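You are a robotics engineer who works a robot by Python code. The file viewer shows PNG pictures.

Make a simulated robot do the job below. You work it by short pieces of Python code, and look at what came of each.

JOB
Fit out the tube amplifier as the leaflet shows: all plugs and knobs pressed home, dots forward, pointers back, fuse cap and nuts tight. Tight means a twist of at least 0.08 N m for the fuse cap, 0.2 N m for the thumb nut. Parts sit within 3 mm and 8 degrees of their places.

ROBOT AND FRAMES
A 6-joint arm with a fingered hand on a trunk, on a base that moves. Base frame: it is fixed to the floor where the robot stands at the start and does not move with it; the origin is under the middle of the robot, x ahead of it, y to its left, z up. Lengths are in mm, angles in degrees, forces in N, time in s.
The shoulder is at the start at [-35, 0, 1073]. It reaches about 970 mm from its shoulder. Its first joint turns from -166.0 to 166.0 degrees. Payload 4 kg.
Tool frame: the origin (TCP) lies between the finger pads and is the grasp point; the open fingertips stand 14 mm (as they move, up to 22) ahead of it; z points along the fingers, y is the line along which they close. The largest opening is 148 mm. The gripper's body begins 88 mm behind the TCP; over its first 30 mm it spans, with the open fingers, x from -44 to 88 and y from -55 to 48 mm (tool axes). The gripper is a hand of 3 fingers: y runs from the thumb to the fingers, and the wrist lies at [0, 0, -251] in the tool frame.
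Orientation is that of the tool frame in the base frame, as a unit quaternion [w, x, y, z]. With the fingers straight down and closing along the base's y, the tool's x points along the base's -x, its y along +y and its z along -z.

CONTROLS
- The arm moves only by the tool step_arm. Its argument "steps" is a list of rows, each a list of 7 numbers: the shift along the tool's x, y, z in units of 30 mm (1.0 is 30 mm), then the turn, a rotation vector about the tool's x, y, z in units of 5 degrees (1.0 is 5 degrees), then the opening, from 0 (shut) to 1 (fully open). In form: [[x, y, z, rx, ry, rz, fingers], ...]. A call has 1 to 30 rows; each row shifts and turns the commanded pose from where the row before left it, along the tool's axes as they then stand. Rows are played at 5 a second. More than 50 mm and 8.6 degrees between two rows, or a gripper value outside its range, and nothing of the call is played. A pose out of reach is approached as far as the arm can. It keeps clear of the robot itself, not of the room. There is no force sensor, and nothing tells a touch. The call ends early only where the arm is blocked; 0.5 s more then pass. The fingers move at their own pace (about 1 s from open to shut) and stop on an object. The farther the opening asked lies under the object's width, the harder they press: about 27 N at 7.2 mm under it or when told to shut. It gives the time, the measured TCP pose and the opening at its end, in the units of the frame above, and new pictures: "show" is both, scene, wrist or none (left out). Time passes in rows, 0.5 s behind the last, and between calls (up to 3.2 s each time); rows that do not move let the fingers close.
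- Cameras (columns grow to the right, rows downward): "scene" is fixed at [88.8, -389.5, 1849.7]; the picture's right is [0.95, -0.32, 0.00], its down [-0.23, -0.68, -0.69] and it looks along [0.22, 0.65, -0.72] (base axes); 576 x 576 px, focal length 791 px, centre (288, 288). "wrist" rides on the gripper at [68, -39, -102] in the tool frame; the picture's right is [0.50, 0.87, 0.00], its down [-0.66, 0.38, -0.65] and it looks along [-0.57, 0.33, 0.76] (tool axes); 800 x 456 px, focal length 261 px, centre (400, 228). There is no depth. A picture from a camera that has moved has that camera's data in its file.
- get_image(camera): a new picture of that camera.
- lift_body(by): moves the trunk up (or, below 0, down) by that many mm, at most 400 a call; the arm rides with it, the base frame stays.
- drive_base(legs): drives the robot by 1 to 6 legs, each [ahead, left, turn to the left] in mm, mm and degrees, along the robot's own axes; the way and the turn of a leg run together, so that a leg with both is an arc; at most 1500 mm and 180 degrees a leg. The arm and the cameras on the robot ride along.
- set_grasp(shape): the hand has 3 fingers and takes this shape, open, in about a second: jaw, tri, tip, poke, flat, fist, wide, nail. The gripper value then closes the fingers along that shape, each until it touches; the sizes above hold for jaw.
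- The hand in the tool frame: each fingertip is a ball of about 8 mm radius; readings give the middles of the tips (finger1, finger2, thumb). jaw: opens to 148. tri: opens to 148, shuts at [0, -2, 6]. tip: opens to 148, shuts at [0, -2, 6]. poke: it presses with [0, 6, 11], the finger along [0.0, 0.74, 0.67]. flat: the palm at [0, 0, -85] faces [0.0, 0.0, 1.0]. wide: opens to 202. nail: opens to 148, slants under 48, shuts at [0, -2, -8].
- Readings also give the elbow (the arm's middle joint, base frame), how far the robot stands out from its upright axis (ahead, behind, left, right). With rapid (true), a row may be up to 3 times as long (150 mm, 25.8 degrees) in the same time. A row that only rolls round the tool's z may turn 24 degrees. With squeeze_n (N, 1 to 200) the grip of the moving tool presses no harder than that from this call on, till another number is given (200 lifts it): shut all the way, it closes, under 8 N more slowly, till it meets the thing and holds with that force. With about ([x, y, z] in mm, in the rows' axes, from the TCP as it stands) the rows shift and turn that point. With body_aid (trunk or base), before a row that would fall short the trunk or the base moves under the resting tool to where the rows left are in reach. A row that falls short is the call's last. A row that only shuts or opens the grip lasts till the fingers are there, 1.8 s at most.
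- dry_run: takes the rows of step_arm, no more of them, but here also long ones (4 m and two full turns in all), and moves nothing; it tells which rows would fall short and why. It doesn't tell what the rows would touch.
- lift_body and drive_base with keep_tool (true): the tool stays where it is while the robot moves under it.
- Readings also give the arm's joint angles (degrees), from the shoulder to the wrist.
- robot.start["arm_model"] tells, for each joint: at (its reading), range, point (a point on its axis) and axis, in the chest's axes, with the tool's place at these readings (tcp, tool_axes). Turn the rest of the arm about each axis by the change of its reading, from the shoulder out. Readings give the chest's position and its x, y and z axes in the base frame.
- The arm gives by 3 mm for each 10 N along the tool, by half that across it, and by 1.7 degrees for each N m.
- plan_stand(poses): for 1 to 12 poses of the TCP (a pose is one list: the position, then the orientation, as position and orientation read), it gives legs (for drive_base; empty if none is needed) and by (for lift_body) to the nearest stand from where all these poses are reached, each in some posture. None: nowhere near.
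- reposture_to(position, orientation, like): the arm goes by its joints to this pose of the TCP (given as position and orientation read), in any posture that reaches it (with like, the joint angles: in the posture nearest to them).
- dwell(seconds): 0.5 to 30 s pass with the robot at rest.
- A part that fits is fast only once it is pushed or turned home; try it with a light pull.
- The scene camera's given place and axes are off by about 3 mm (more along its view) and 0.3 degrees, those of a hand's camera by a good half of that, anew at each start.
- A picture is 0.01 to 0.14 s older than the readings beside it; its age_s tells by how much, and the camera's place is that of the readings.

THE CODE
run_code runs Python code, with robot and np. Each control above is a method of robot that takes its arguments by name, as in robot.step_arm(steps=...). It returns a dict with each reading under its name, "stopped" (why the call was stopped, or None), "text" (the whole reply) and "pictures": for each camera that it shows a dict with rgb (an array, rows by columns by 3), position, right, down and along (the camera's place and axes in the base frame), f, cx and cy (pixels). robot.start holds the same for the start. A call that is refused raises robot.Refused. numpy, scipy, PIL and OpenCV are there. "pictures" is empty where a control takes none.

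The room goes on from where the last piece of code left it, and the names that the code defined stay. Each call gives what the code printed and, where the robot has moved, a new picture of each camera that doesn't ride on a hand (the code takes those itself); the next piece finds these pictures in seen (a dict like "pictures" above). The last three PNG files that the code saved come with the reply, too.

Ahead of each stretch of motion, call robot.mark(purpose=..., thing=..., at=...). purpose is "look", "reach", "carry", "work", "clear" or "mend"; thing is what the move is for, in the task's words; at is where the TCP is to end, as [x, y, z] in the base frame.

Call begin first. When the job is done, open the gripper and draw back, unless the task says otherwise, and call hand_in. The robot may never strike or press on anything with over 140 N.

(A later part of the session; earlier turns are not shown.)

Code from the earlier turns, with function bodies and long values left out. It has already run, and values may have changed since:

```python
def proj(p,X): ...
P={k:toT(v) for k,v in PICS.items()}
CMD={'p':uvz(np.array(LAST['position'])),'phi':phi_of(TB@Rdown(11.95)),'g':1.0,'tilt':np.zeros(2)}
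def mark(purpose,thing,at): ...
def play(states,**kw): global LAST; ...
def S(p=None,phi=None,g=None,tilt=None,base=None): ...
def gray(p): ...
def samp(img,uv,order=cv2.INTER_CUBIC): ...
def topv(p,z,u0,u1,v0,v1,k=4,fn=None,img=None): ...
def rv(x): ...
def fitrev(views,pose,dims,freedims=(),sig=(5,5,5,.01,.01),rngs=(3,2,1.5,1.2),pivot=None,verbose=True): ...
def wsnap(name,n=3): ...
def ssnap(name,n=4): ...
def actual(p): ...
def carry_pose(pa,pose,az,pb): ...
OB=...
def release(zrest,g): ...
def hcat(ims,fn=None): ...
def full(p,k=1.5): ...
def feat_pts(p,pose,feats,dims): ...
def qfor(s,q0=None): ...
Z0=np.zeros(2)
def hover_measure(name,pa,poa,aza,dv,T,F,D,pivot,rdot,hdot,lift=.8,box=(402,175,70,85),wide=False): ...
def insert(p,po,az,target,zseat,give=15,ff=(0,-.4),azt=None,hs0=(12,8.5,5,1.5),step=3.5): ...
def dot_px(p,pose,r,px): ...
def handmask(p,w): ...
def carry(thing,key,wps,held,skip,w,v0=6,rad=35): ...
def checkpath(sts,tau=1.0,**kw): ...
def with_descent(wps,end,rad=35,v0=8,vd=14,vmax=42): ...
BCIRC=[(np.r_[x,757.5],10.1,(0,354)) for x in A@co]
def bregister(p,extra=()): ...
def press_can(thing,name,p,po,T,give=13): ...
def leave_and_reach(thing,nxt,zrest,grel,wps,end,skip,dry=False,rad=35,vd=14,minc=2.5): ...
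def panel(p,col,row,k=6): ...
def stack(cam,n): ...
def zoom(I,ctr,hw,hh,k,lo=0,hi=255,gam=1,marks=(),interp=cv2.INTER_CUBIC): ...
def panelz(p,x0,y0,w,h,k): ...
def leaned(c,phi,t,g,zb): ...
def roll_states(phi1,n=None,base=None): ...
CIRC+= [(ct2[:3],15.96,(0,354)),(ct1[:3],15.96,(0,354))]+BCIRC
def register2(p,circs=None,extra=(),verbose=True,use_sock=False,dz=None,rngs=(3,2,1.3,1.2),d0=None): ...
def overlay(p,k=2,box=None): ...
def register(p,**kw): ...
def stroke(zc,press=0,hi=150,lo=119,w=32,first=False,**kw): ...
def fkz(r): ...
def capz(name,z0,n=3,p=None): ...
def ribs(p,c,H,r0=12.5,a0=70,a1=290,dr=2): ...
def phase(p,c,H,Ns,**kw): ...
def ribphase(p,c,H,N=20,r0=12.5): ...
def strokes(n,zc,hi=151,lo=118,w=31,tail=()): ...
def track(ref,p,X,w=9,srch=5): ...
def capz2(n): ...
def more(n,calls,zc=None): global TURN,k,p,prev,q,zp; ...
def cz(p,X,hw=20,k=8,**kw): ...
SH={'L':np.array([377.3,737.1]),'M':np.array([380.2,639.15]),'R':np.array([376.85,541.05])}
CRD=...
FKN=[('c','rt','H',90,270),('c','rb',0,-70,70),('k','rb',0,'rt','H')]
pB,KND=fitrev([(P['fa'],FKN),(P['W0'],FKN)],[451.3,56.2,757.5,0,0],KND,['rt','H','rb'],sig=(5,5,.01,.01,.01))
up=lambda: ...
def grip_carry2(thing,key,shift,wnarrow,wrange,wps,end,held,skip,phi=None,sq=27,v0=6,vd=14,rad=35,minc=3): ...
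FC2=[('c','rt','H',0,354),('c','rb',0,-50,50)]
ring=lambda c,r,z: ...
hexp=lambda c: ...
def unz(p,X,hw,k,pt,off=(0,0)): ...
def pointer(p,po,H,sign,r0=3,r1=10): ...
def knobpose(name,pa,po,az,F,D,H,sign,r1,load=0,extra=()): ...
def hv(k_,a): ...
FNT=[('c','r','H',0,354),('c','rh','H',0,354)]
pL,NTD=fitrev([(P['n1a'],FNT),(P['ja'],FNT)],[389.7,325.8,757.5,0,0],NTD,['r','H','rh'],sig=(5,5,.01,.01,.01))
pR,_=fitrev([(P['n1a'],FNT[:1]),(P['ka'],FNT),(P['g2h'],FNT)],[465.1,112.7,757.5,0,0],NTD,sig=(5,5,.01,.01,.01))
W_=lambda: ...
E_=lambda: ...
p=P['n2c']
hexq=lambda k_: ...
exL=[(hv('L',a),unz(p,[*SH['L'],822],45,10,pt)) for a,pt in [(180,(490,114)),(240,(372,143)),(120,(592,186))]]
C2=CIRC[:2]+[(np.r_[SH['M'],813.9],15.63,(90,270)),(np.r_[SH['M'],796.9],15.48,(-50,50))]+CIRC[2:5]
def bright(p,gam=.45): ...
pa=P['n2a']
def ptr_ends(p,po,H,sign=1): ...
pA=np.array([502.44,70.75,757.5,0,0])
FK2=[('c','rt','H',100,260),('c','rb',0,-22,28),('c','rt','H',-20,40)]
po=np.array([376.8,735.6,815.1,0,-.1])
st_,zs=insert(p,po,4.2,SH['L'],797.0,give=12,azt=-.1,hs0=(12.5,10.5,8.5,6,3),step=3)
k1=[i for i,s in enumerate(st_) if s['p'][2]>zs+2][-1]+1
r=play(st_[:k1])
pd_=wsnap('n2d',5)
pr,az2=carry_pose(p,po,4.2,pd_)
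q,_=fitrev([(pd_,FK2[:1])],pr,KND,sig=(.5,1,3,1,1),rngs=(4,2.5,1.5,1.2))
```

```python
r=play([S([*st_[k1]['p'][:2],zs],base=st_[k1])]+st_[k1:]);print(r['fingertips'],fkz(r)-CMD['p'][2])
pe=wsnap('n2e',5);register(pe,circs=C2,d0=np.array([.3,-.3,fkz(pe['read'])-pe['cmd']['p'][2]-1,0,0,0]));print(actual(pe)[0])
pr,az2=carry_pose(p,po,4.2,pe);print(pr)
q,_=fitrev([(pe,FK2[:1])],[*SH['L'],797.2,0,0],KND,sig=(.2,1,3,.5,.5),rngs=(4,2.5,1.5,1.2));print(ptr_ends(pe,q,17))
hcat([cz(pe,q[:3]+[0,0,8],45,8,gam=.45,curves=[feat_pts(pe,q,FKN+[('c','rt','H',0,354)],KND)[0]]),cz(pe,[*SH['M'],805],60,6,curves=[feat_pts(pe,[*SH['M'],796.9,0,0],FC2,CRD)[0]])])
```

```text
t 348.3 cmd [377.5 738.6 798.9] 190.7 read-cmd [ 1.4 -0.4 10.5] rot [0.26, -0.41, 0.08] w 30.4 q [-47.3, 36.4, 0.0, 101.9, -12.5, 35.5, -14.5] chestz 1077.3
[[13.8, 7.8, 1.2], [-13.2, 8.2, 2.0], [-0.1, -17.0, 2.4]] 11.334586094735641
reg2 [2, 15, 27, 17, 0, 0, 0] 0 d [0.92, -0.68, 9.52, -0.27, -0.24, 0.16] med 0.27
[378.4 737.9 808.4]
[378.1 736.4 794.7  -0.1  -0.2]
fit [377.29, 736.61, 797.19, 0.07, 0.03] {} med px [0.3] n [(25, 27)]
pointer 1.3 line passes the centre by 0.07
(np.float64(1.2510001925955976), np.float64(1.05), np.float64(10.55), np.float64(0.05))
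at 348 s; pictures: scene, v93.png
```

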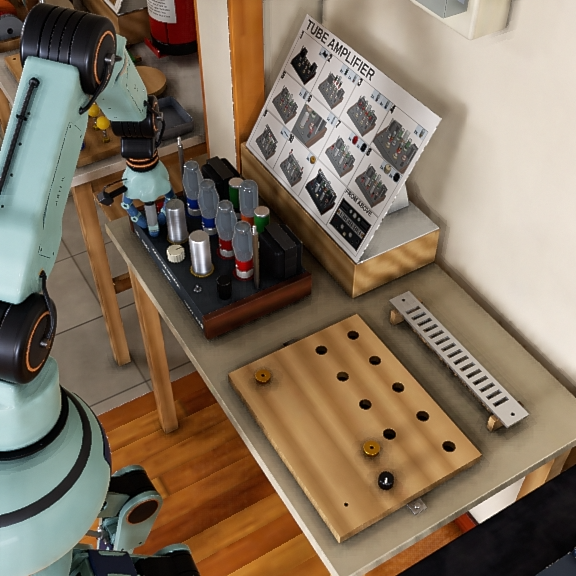

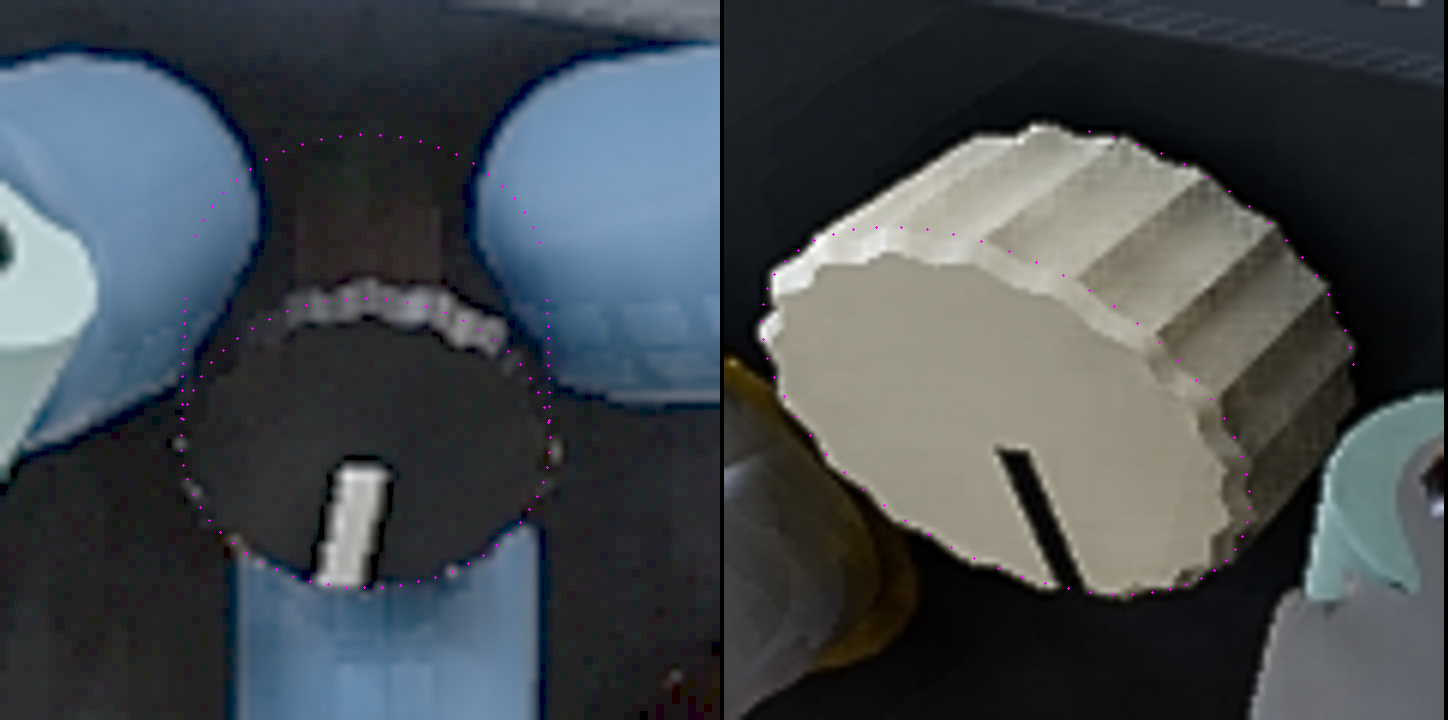

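```python
OB['knobL']=('knob',*SH['L'],797.0);OB.pop('shL',None)
b0=np.array([450.9,56.4]);PH=51
W_=lambda:[S([*CMD['p'][:2],850],189,tilt=Z0),S([374,738,912],187,tilt=Z0),S([386,470,907],140,tilt=Z0),S([*b0,840],PH,37/148,Z0),S([*b0,800],PH,37/148,Z0)]
E_=lambda:S([*b0,770.3],PH,37/148,Z0)
rel=release(809.0,34/148)
keep={k:np.copy(v) for k,v in CMD.items()};CMD.update(rel[-1]);go=with_descent(W_(),E_(),rad=30);c=checkpath(go,skip=['board','deck']);CMD.update(keep)
if c>2.5:
    mark('clear','black knob',rel[-1]['p']);play(rel)
    mark('reach','second black knob',go[-1]['p']);r=play(go);print(r['fingertips'])
    p=wsnap('n3a');bregister(p);print(actual(p)[0])
    pB,_=fitrev([(p,FKN)],[452.7,55.8,757.5,0,0],KND,sig=(5,5,.01,.01,.01));print(ptr_ends(p,pB,17))
    hcat([full(p,1.5)]);hcat([cz(p,pB[:3]+[0,0,10],50,7,curves=[feat_pts(p,pB,FKN,KND)[0]],gam=.6)])
```

```text
rows 25 clear [('knobL', (3.5, [377.0, 739.0, 813.0])), ('kB', (4.5, [451.0, 57.0, 780.0])), ('can1', (6.9, [376.0, 709.0, 898.0]))]
t 349.4 cmd [377.5 738.6 809. ] 190.7 read-cmd [ 1.8 -0.1  1.8] rot [0.1, -0.13, 0.2] w 33.1 q [-47.3, 36.1, 0.0, 102.0, -12.4, 35.8, -14.6] chestz 1076.7
t 354.8 cmd [450.9  56.4 770.3] 51.0 read-cmd [ 3.  -0.4  4.4] rot [0.02, -0.23, 0.15] w 38.0 q [35.4, 40.6, 0.0, 98.1, 10.3, 33.7, 24.7] chestz 1076.8
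[[22.3, 13.0, 7.0], [-22.3, 12.8, 5.4], [0.4, -27.1, 6.2]]
reg2 [0, 0, 0, 0, 0, 0, 0, 0, 13] 0 d [0.79, -0.13, 4.52, -0.0, -0.04, -0.02] med 0.38
[451.7  56.3 774.8]
fit [450.49, 56.46, 757.5, 0.0, 0.0] {} med px [0.35] n [(61, 75)]
pointer 226.4 line passes the centre by 0.17
(np.float64(226.44139628953837), np.float64(1.7), np.float64(11.1), np.float64(0.16))
at 355 s; pictures: scene, v94.png, v95.png
```

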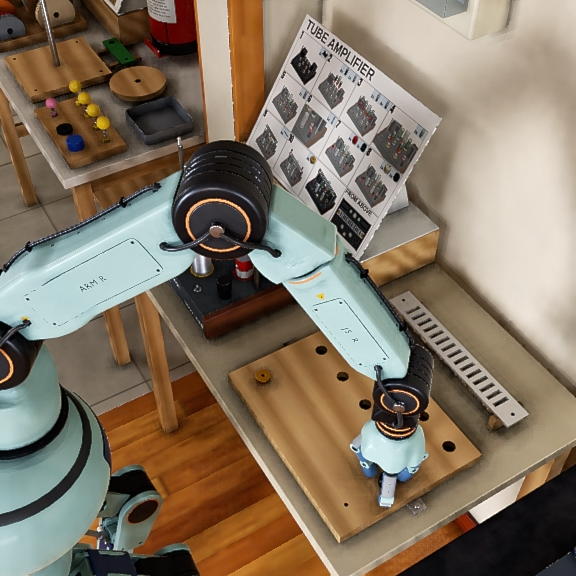

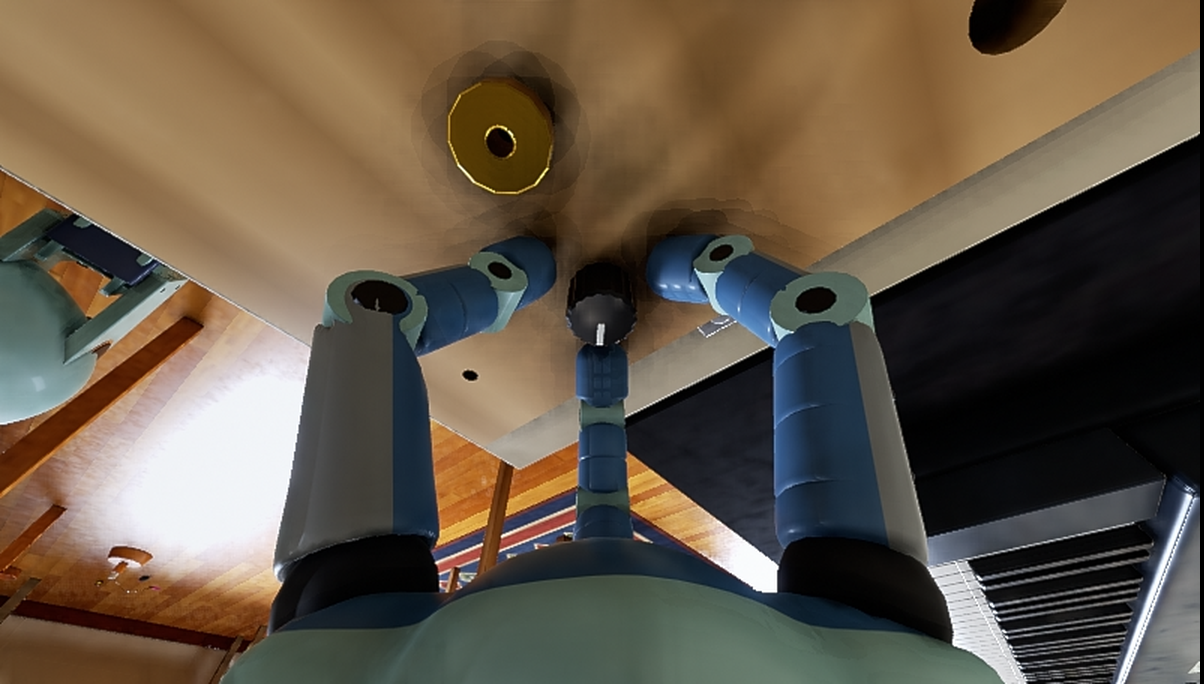

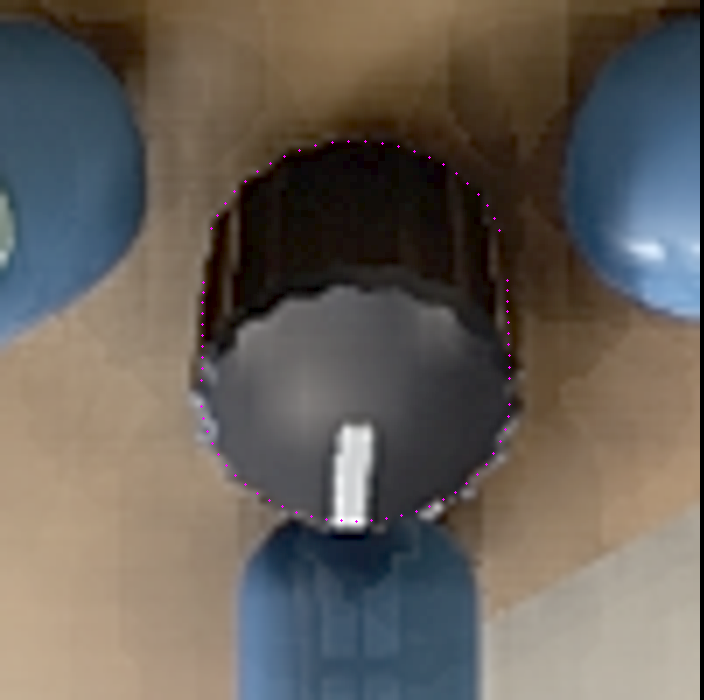

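```python
pR,_=fitrev([(P['n2a'],FNT)],pR,NTD,sig=(5,5,.01,.01,.01))
p=P['n3a'];handmask(p,36)
register2(p,list(BCIRC)+[(np.r_[pR[:2],757.5+NTD['H']],NTD['r'],(0,354)),(np.r_[pR[:2],757.5+NTD['H']],NTD['rh'],(0,354))],d0=np.array([2.1,-.3,2.5,0,-.15,0]),rngs=(5,3,2,1.3,1.2));hB=actual(p)[0];print(hB)
pB,_=fitrev([(p,FKN)],[452.7,55.8,757.5,0,0],KND,sig=(5,5,.01,.01,.01));print(ptr_ends(p,pB,17),pB[:2]-hB[:2])
```

```text
fit [466.46, 114.18, 757.5, 0.0, -0.0] {} med px [0.21] n [(115, 120)]
reg2 [0, 0, 0, 0, 0, 0, 0, 0, 25, 51, 60] 0 d [3.0, 0.31, 4.42, 0.1, -0.07, -0.16] med 0.18
[453.9  56.7 774.7]
fit [452.77, 56.97, 757.5, 0.0, 0.0] {} med px [0.35] n [(60, 75)]
pointer 226.3 line passes the centre by 0.17
(np.float64(226.27437722509202), np.float64(1.7), np.float64(11.1), np.float64(0.15)) [-1.1  0.3]
at 355 s; pictures: none, as the robot has not moved
```

```python
r0=SH['R']+[-.7,1.2]
W_=lambda:[S([*CMD['p'][:2],815],51,0),S([380,440,900],160,0),S([374,541,905],183,0),S([*r0,858],183,0)]
E_=lambda:S([*r0,829],183,0)
keep={k:np.copy(v) for k,v in CMD.items()};CMD.update(S(g=0));t_=with_descent(W_(),E_(),v0=6,rad=30);c=checkpath(t_,w=24,held=(16,12),skip=['board','kB','shR']);CMD.update(keep)
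if c>4:
    st_=grip_carry2('second black knob','kB',[-1.0,.3,-2.0],29,(18,33),W_,E_,(16,12),['shR'],rad=30)
    if st_:
        p=wsnap('n3c',5);register(p,circs=C2+CIRC[5:]);print(actual(p)[0])
        hcat([full(p,1.5)])
        hcat([cz(p,[*SH['R'],822],45,10,gam=.45),np.vstack([cz(p,[*SH['R'],822],45,5,curves=[hexq('R')],gam=.45)[:,:448],cz(p,[*SH['M'],805],56,4,curves=[feat_pts(p,[*SH['M'],796.9,0,0],FC2,CRD)[0]])])])
```

```text
rows 23 clear [('nutR', (14.0, [451.0, 56.0, 771.0])), ('can2', (14.5, [376.0, 542.0, 849.0])), ('r2', (15.5, [376.0, 542.0, 834.0]))]
t 355.7 cmd [449.9  56.7 768.3] 51.0 read-cmd [2.6 1.5 3.7] rot [0.36, -0.2, 0.15] w 31.7 q [35.4, 40.9, 0.0, 98.0, 10.7, 33.9, 24.3] chestz 1078.5
[[12.8, 6.3, 2.3], [-13.6, 8.4, 2.3], [0.2, -19.1, 2.3]]
rows 23 clear [('r2', (13.3, [376.0, 542.0, 832.0])), ('nutR', (13.5, [450.0, 57.0, 769.0])), ('can2', (15.0, [376.0, 542.0, 852.0]))]
t 360.8 cmd [376.2 542.2 829. ] 183.0 read-cmd [ 1.9 -1.   0.5] rot [-0.11, 0.04, 0.3] w 30.4 q [-27.5, 20.8, 0.0, 126.2, -11.1, 24.8, -26.6] chestz 1078.5
[[12.7, 7.9, 2.0], [-13.6, 8.4, 2.3], [0.2, -19.1, 2.3]]
reg2 [11, 2, 13, 11, 2, 5, 41, 60, 60, 57, 0, 8, 60, 57, 60, 0] 0 d [1.64, -0.2, 0.6, -0.12, -0.12, 0.24] med 0.11
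[377.8 542.1 829.6]
at 361 s; pictures: scene, v96.png, v97.png
```

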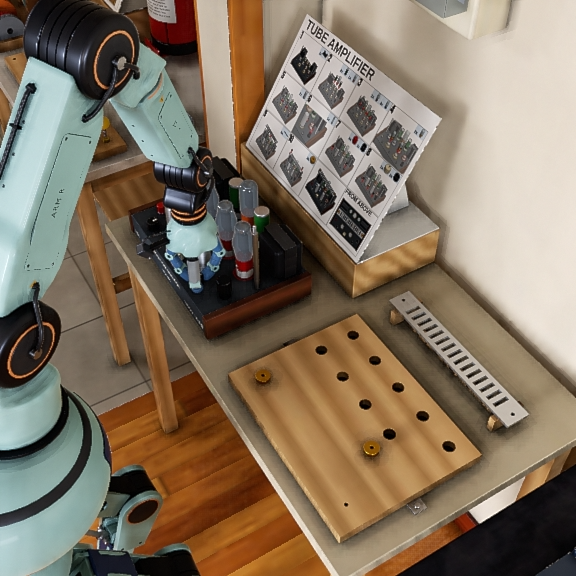

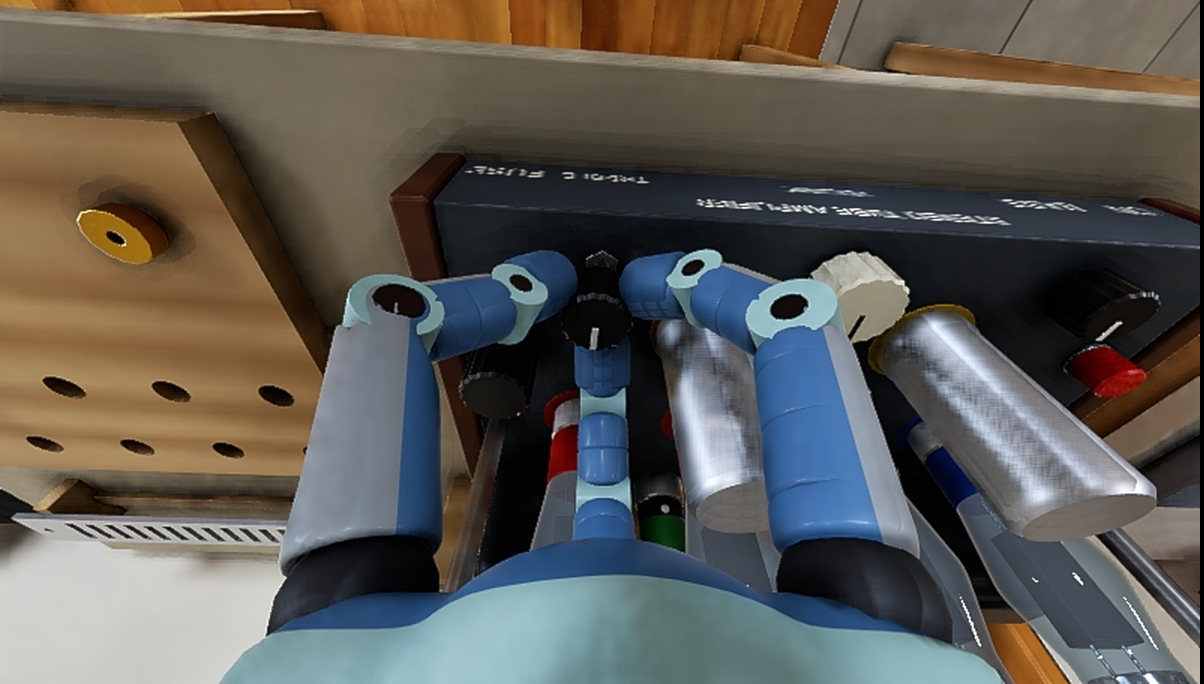

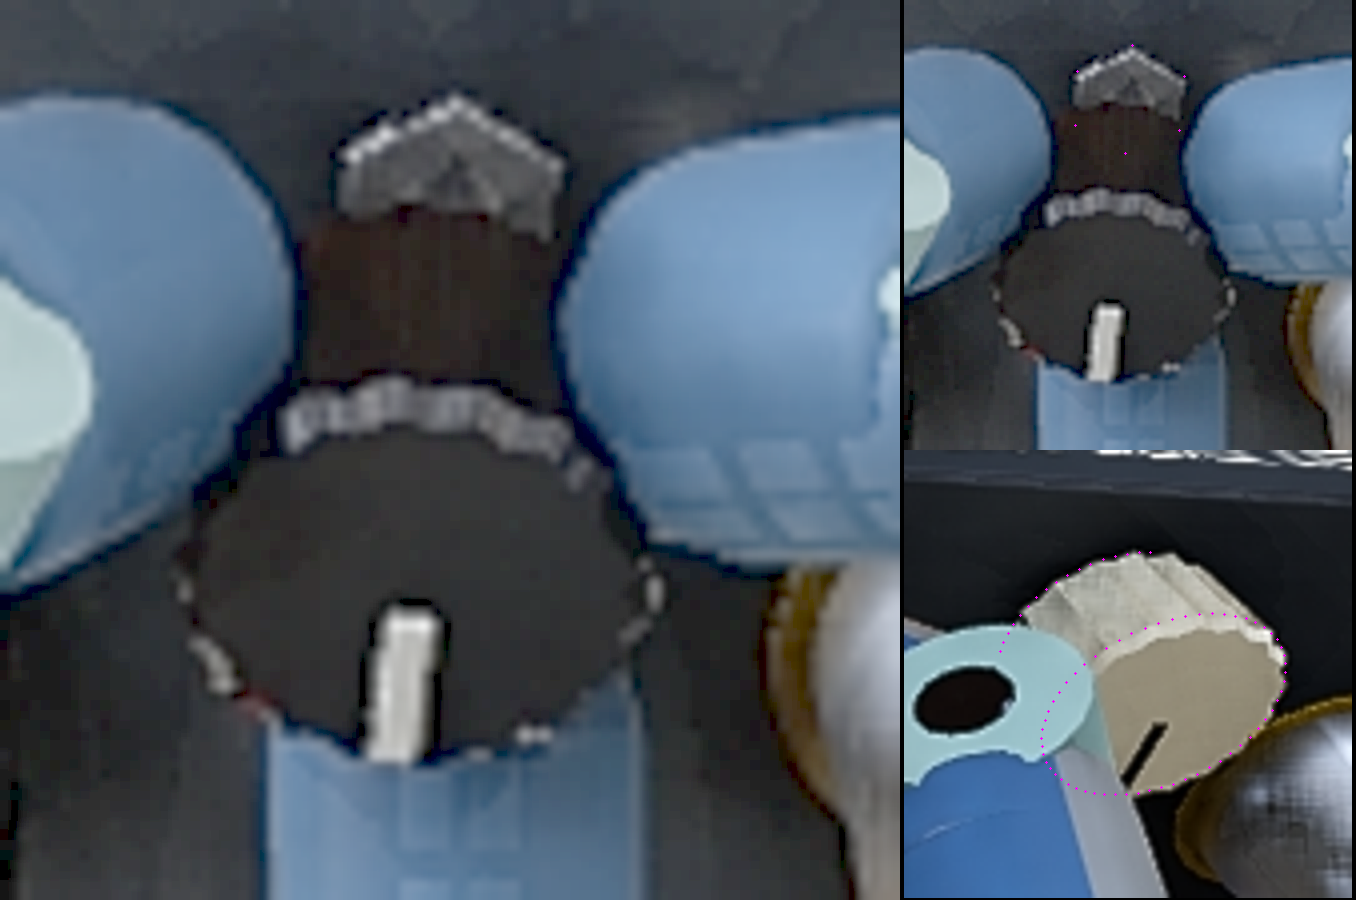

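```python
p=P['n3c']
exR=[(hv('R',a),unz(p,[*SH['R'],822],45,10,pt)) for a,pt in [(180,(456,92)),(240,(339,151)),(120,(567,162))]]
register(p,extra=exR,circs=C2+CIRC[5:],d0=p['d'].copy());print(np.round([proj(p,X)-q for X,q in exR],2).tolist(),actual(p)[0])
pr,az=carry_pose(P['n3a'],pB+[0,0,3.0,0,0],226.3,p);print(pr,az)
po,_=fitrev([(p,FK2[:2])],pr,KND,sig=(3,3,1.,2,2),rngs=(4,2.5,1.5,1.2));print(ptr_ends(p,po,17))
hcat([cz(p,[*SH['R'],822],45,8,gam=.45,curves=[feat_pts(p,po,FKN+[('c','rt','H',0,354)],KND)[0],hexq('R')])])
```

```text
reg2 [11, 3, 15, 11, 3, 2, 37, 60, 60, 58, 0, 8, 60, 57, 60, 0] 3 d [1.41, -0.23, 0.53, -0.1, -0.18, 0.25] med 0.16
[[0.11, 0.31], [0.69, -0.52], [-0.67, -0.5]] [377.6 542.  829.5]
[378.2 541.  815.3  -0.1  -0.3] 358.70754957047023
fit [378.1, 539.59, 815.3, -0.57, -0.68] {} med px [0.31] n [(33, 36)]
pointer 358.1 line passes the centre by -0.68
(np.float64(358.1190755466302), np.float64(1.3), np.float64(10.85), np.float64(-0.71))
at 361 s; pictures: v98.png
```

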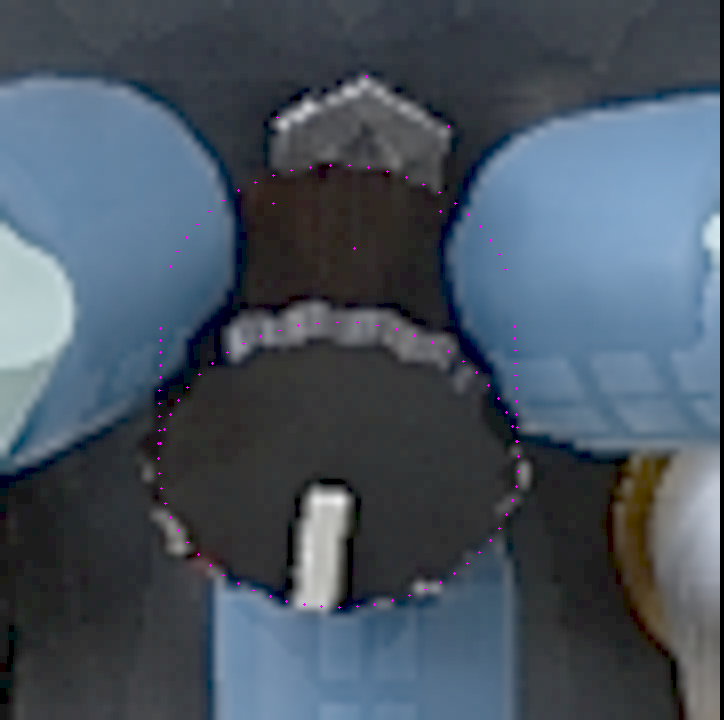

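```python
po=np.array([378.0,539.25,815.3,0,-.3])
st_,zs=insert(p,po,358.1,SH['R'],797.0,give=12.5,azt=-.1,hs0=(12.5,10.5,8.5,6,3),step=3)
k1=[i for i,s in enumerate(st_) if s['p'][2]>zs+2][-1]+1
print(checkpath(st_[:k1],w=24,skip=['deck','shR']))
mark('work','second black knob',st_[-1]['p']);r=play(st_[:k1]);print(r['fingertips'],fkz(r)-CMD['p'][2])
pd_=wsnap('n3d',5);register(pd_,circs=C2+CIRC[5:],d0=np.array([1.2,-.3,.6,0,0,0]));print(actual(pd_)[0])
pr,az2=carry_pose(p,po,358.1,pd_);print(pr)
q,_=fitrev([(pd_,FK2[:1])],pr,KND,sig=(.5,1,3,1,1),rngs=(4,2.5,1.5,1.2));print(ptr_ends(pd_,q,17))
hcat([cz(pd_,q[:3]+[0,0,8],45,8,gam=.45,curves=[feat_pts(pd_,q,FKN+[('c','rt','H',0,354)],KND)[0]]),cz(pd_,[*SH['M'],805],60,6,curves=[feat_pts(pd_,[*SH['M'],796.9,0,0],FC2,CRD)[0]])])
```

```text
corr [-1.17, 1.74] 1.8 [-0.01, 0.3] seat cmd z 810.7
rows 7 clear [('can2', (10.6, [375.0, 544.0, 817.0])), ('s_yR', (15.5, [375.0, 544.0, 814.0])), ('r2', (15.8, [376.0, 542.0, 829.0]))]
10.6
t 362.5 cmd [375.  544.  813.7] 184.8 read-cmd [ 2.2 -1.3  0.9] rot [0.05, 0.17, 0.12] w 30.4 q [-27.5, 23.1, 0.0, 126.1, -11.0, 22.8, -28.1] chestz 1076.9
[[11.9, 7.2, 1.8], [-13.6, 8.4, 2.3], [0.2, -19.1, 2.3]] 1.4459194232099435
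reg2 [8, 10, 11, 5, 5, 0, 0, 60, 60, 37, 0, 42, 60, 60, 20, 0] 0 d [1.37, 0.1, 0.28, 0.08, 0.01, -0.08] med 0.16
[376.3 544.1 814. ]
[376.7 541.4 799.7   0.2   0.2]
fit [376.73, 541.21, 800.26, 0.31, 0.15] {} med px [0.44] n [(24, 27)]
pointer 358.2 line passes the centre by -0.1
(np.float64(358.20154454020167), np.float64(1.25), np.float64(10.7), np.float64(-0.11))
at 363 s; pictures: scene, v99.png
```

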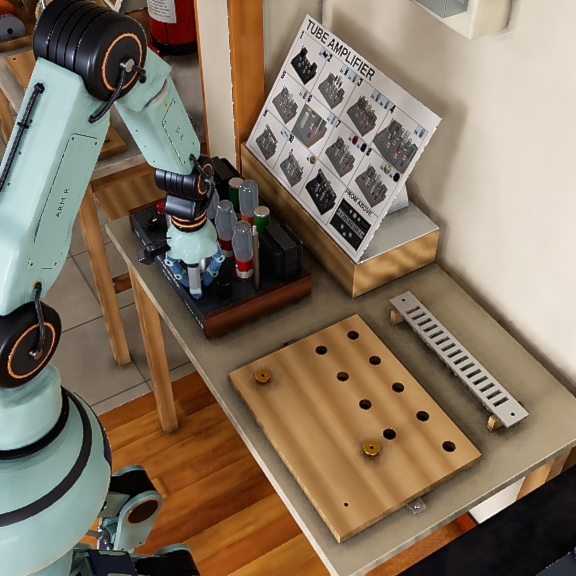

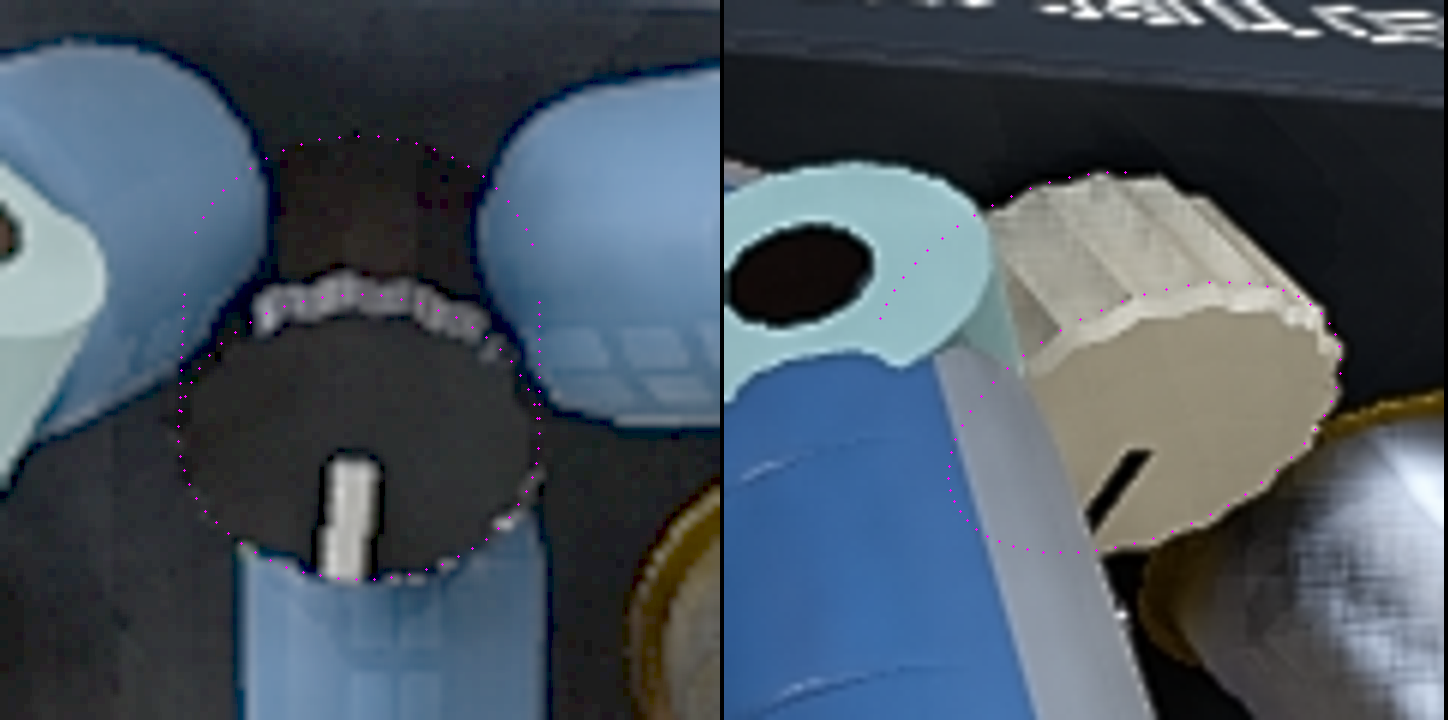

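```python
r=play([S([*st_[k1]['p'][:2],zs],base=st_[k1])]+st_[k1:]);print(r['fingertips'],fkz(r)-CMD['p'][2])
pe=wsnap('n3e',5);register(pe,circs=C2+CIRC[5:],d0=np.array([1.2,-.3,fkz(pe['read'])-pe['cmd']['p'][2]-1,0,0,0]));print(actual(pe)[0])
q,_=fitrev([(pe,FK2[:1])],[*SH['R'],797.2,0,0],KND,sig=(.2,1,3,.5,.5),rngs=(4,2.5,1.5,1.2));print(ptr_ends(pe,q,17))
qL,_=fitrev([(pe,FK2[:1])],[*SH['L'],797.2,0,0],KND,sig=(.2,.2,3,.5,.5),rngs=(3,2.5,1.5,1.2));print(ptr_ends(pe,qL,17))
hcat([cz(pe,q[:3]+[0,0,8],45,6,gam=.45,curves=[feat_pts(pe,q,FKN+[('c','rt','H',0,354)],KND)[0]]),cz(pe,[*SH['M'],805],54,5,curves=[feat_pts(pe,[*SH['M'],796.9,0,0],FC2,CRD)[0]]),cz(pe,[*SH['L'],805],54,5,gam=.45,curves=[feat_pts(pe,qL,FKN,KND)[0]])])
ssnap('Sn3',6)
o=[]
for n,pp in P.items():
    if pp['rgb'].shape[1]!=800: continue
    for k_,c in (('plL',[699.2,341.6,773]),('plR',[698.1,44.9,773]),('mid',[698.6,193,773])):
        X=np.array(c,float);d=(X-pp['position'])@pp['along'];q=proj(pp,X)
        if d>0 and 10<q[0]<790 and 10<q[1]<440: o.append((k_,round(float(np.linalg.norm(X-pp['position']))),n,'d' in pp,np.round(q).astype(int).tolist()))
for k_ in('plL','mid','plR'): print([x for x in sorted(o) if x[0]==k_][:12])
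```

```text
t 363.7 cmd [375.  543.6 798.2] 184.8 read-cmd [ 2.5 -1.3 11.6] rot [0.05, -0.19, -0.11] w 31.5 q [-27.4, 23.9, 0.0, 126.1, -11.7, 21.9, -27.4] chestz 1077.0
[[12.0, 7.5, 1.8], [-13.6, 8.4, 2.3], [0.2, -18.2, 2.9]] 12.08930254598124
reg2 [8, 12, 11, 5, 4, 0, 0, 60, 60, 29, 0, 41, 60, 60, 14, 0] 0 d [1.58, -0.26, 11.35, 0.08, -0.27, -0.11] med 0.16
[376.6 543.3 809.6]
fit [376.85, 540.89, 798.37, -0.01, 0.01] {} med px [0.3] n [(24, 27)]
pointer 358.6 line passes the centre by -0.06
(np.float64(358.5821891858438), np.float64(1.4), np.float64(10.45), np.float64(-0.07))
fit [377.46, 737.04, 798.07, 0.11, 0.06] {} med px [0.21] n [(24, 27)]
pointer 0.3 line passes the centre by 0.55
(np.float64(0.29940615377472973), np.float64(1.35), np.float64(10.6), np.float64(0.55))
[('plL', 270, 'b1a', False, [419, 257]), ('plL', 282, 'g1a', False, [232, 278]), ('plL', 282, 'g1b', False, [232, 278]), ('plL', 282, 'r1a', False, [484, 256]), ('plL', 296, 'y1a', False, [242, 310]), ('plL', 299, 'g1h', True, [195, 158]), ('plL', 300, 'ora', False, [549, 275]), ('plL', 321, 'n1a', True, [731, 315]), ('plL', 357, 'b2a', False, [285, 300]), ('plL', 372, 'ka', True, [359, 390]), ('plL', 372, 'kb', True, [359, 390]), ('plL', 398, 'ja', True, [195, 385])]
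[('mid', 252, 'y1a', False, [62, 179]), ('mid', 258, 'ora', False, [398, 272]), ('mid', 271, 'g2a', False, [690, 196]), ('mid', 279, 'r1a', False, [339, 259]), ('mid', 287, 'b2a', False, [191, 203]), ('mid', 303, 'b1a', False, [276, 262]), ('mid', 307, 'g2h', True, [631, 157]), ('mid', 347, 'ka', True, [225, 364]), ('mid', 347, 'kb', True, [225, 364]), ('mid', 363, 'n1a', True, [560, 379]), ('mid', 364, 'ja', True, [11, 322]), ('mid', 399, 'fa', True, [776, 335])]
[('plR', 219, 'y2a', False, [554, 244]), ('plR', 219, 'y2b', False, [552, 245]), ('plR', 254, 'n2a', True, [704, 277]), ('plR', 265, 'r2a', False, [552, 210]), ('plR', 295, 'ora', False, [245, 269]), ('plR', 309, 'g2a', False, [532, 305]), ('plR', 341, 'g2h', True, [512, 261]), ('plR', 346, 'r1a', False, [198, 262]), ('plR', 382, 'ka', True, [31, 326]), ('plR', 383, 'kb', True, [31, 326]), ('plR', 393, 'b1a', False, [139, 266]), ('plR', 395, 'fa', True, [592, 381])]
at 364 s; pictures: scene, v100.png
```

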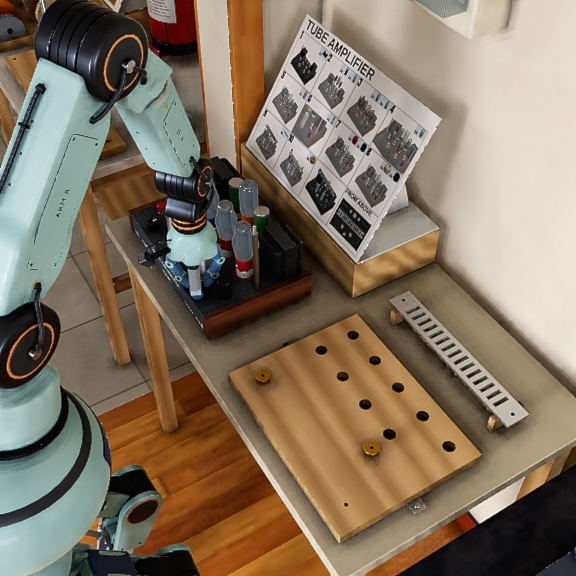

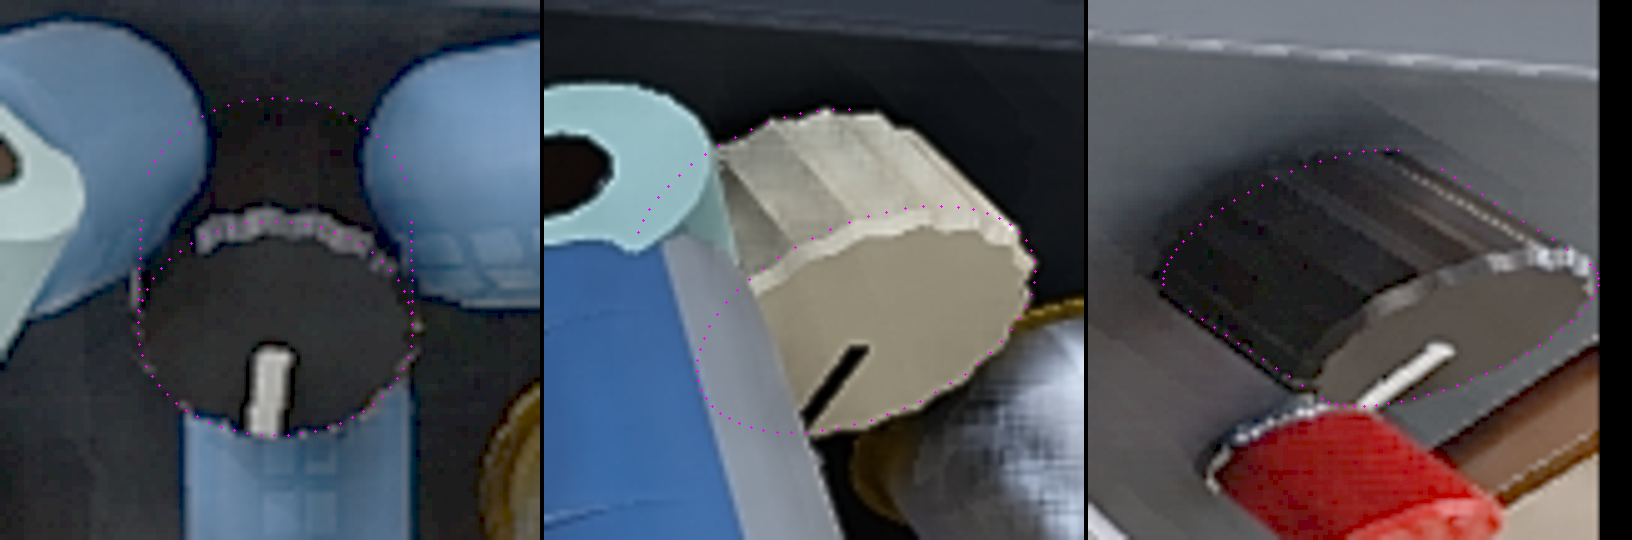

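```python
for n in ['n3c','n3d','n3e']:
    pp=P[n];print(n,np.round(pp['d'],2))
    fitrev([(pp,[('c','rt','H',170,300),('c','rb',0,-10,50)])],[*SH['M'],797.2,0,0],CRD,sig=(.2,.2,3,.3,.3),rngs=(3,2.5,1.5,1.2))
    fitrev([(pp,FK2[:1])],[*SH['L'],797.2,0,0],KND,sig=(.2,.2,3,.3,.3),rngs=(3,2.5,1.5,1.2))
hcat([full(P['y2a'],1),full(P['ora'],1)])
hcat([full(P['g1h'],1),full(P['g2h'],1)])
```

```text
n3c [ 1.4 -0.2  0.5 -0.1 -0.2  0.2]
fit [380.17, 639.11, 797.25, 0.08, -0.05] {} med px [0.26] n [(27, 33)]
fit [377.4, 737.06, 798.19, 0.02, 0.0] {} med px [0.17] n [(21, 27)]
n3d [ 1.4  0.1  0.3  0.1  0.  -0.1]
fit [380.29, 639.08, 797.54, 0.06, -0.01] {} med px [0.26] n [(21, 33)]
fit [377.51, 737.02, 798.28, 0.04, 0.04] {} med px [0.25] n [(24, 27)]
n3e [ 1.6 -0.3 11.3  0.1 -0.3 -0.1]
fit [380.33, 639.06, 797.29, 0.05, -0.02] {} med px [0.39] n [(20, 33)]
fit [377.46, 737.04, 798.07, 0.04, 0.02] {} med px [0.2] n [(23, 27)]
at 364 s; pictures: v101.png, v102.png
```

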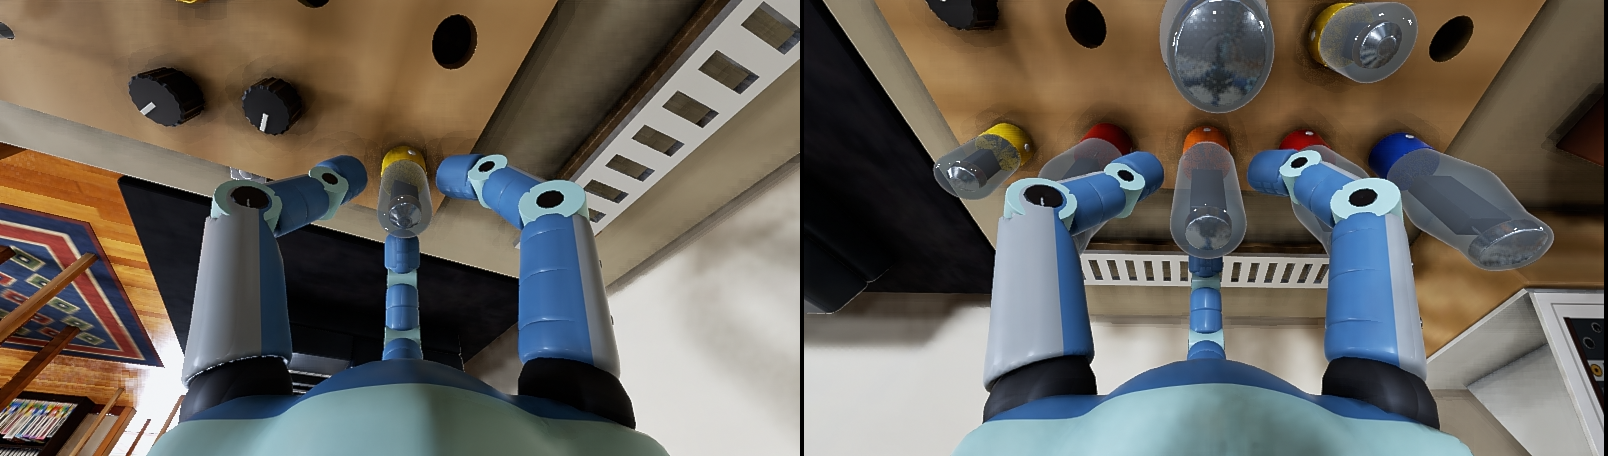

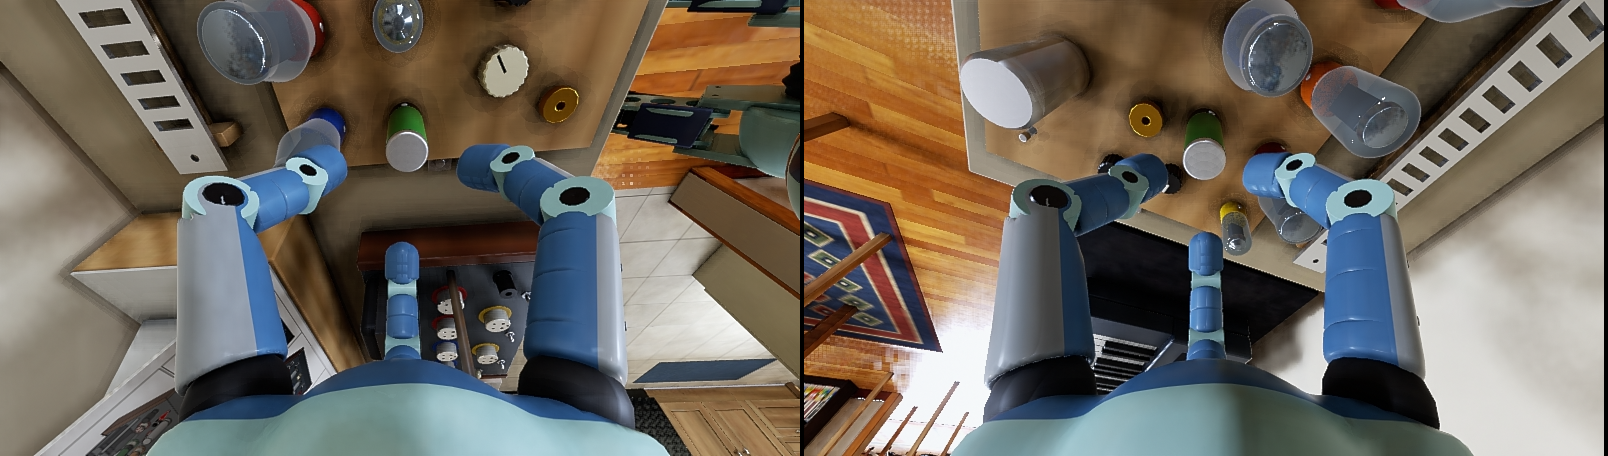

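```python
x,y,z=CMD['p'];r=play([S([x,y-.1,z-2]),S([x,y-.2,z-4])]);print(r['fingertips'],fkz(r)-CMD['p'][2])
pf=wsnap('n3f',5);register(pf,circs=C2+CIRC[5:],d0=pe['d']+[0,0,3.8,0,0,0]);print(actual(pf)[0])
q,_=fitrev([(pf,FK2[:1])],[*SH['R'],798,0,0],KND,sig=(.2,1,3,.5,.5),rngs=(4,2.5,1.5,1.2));print(ptr_ends(pf,q,17))
fitrev([(pf,[('c','rt','H',170,300),('c','rb',0,-10,50)])],[*SH['M'],797.2,0,0],CRD,sig=(.2,.2,3,.3,.3),rngs=(3,2.5,1.5,1.2))
fitrev([(pf,FK2[:1])],[*SH['L'],797.2,0,0],KND,sig=(.2,.2,3,.3,.3),rngs=(3,2.5,1.5,1.2))
for pp in (P['n3c'],P['n3d'],pe,pf):
    for k_,sg in (('M',-1),('L',1)):
        a=ptr_ends(pp,[*SH[k_],797,0,0],17,sg);c=pp['position'];print(k_,'top z from the pointer line',round(814+a[3]*(c[2]-814)/(SH[k_][1]-c[1]),2))
```

```text
t 364.3 cmd [375.  543.4 794.2] 184.8 read-cmd [ 2.6 -1.2 15.1] rot [-0.06, -0.15, -0.11] w 32.1 q [-27.4, 24.1, 0.0, 125.9, -12.0, 22.1, -27.1] chestz 1078.2
[[12.0, 7.5, 1.8], [-13.6, 8.4, 2.3], [0.0, -17.3, 2.0]] 15.486117264513723
reg2 [7, 11, 10, 3, 3, 0, 0, 60, 60, 35, 0, 38, 60, 60, 18, 0] 0 d [1.72, -0.33, 14.81, -0.08, -0.23, -0.18] med 0.17
[376.7 543.1 809. ]
fit [376.84, 540.72, 798.55, 0.06, 0.05] {} med px [0.24] n [(25, 27)]
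pointer 358.9 line passes the centre by 0.24
(np.float64(358.9255816856154), np.float64(1.1), np.float64(10.45), np.float64(0.23))
fit [380.29, 639.09, 797.26, 0.03, -0.07] {} med px [0.31] n [(21, 33)]
fit [377.42, 737.05, 798.18, -0.02, -0.0] {} med px [0.18] n [(19, 27)]
pointer 0.2 line passes the centre by 1.19
M top z from the pointer line 815.34
pointer 0.4 line passes the centre by 2.69
L top z from the pointer line 815.34
pointer 0.6 line passes the centre by 1.54
M top z from the pointer line 815.51
pointer 7.5 line passes the centre by 2.19
L top z from the pointer line 815.05
pointer 0.5 line passes the centre by 1.31
M top z from the pointer line 815.23
pointer 4.5 line passes the centre by 2.29
L top z from the pointer line 815.04
pointer 0.8 line passes the centre by 1.25
M top z from the pointer line 815.17
pointer 5.7 line passes the centre by 2.19
L top z from the pointer line 815.02
at 364 s; pictures: scene
```

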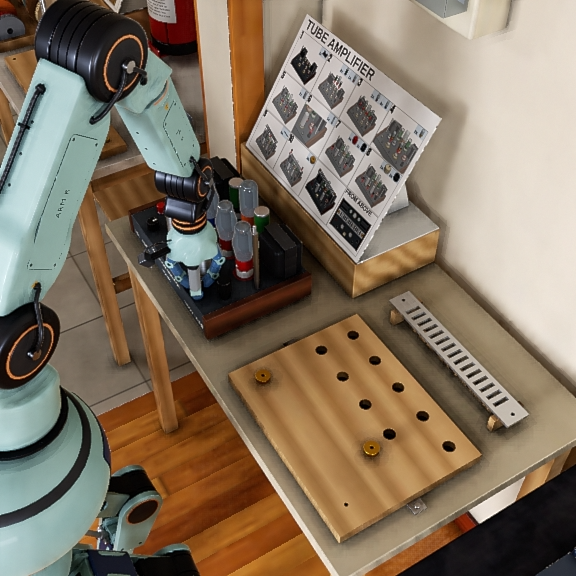

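```python
hcat([topv(P[n],773,650,750,10,380,k=4) for n in ['Sn3']]);
hcat([np.vstack([topv(P[n],773,650,750,10,380,k=4) for n in ['g1h','g2h','n2a']])])
hcat([np.vstack([np.hstack([cz(P['n2a'],[690,60,760],90,4),cz(P['n1a'],[690,320,760],72,5)]),np.hstack([cz(P['n3c'],[690,70,760],45,8),cz(P['n3c'],[690,200,760],45,8)])])])
```

```text
at 364 s; pictures: v103.png, v104.png, v105.png
```

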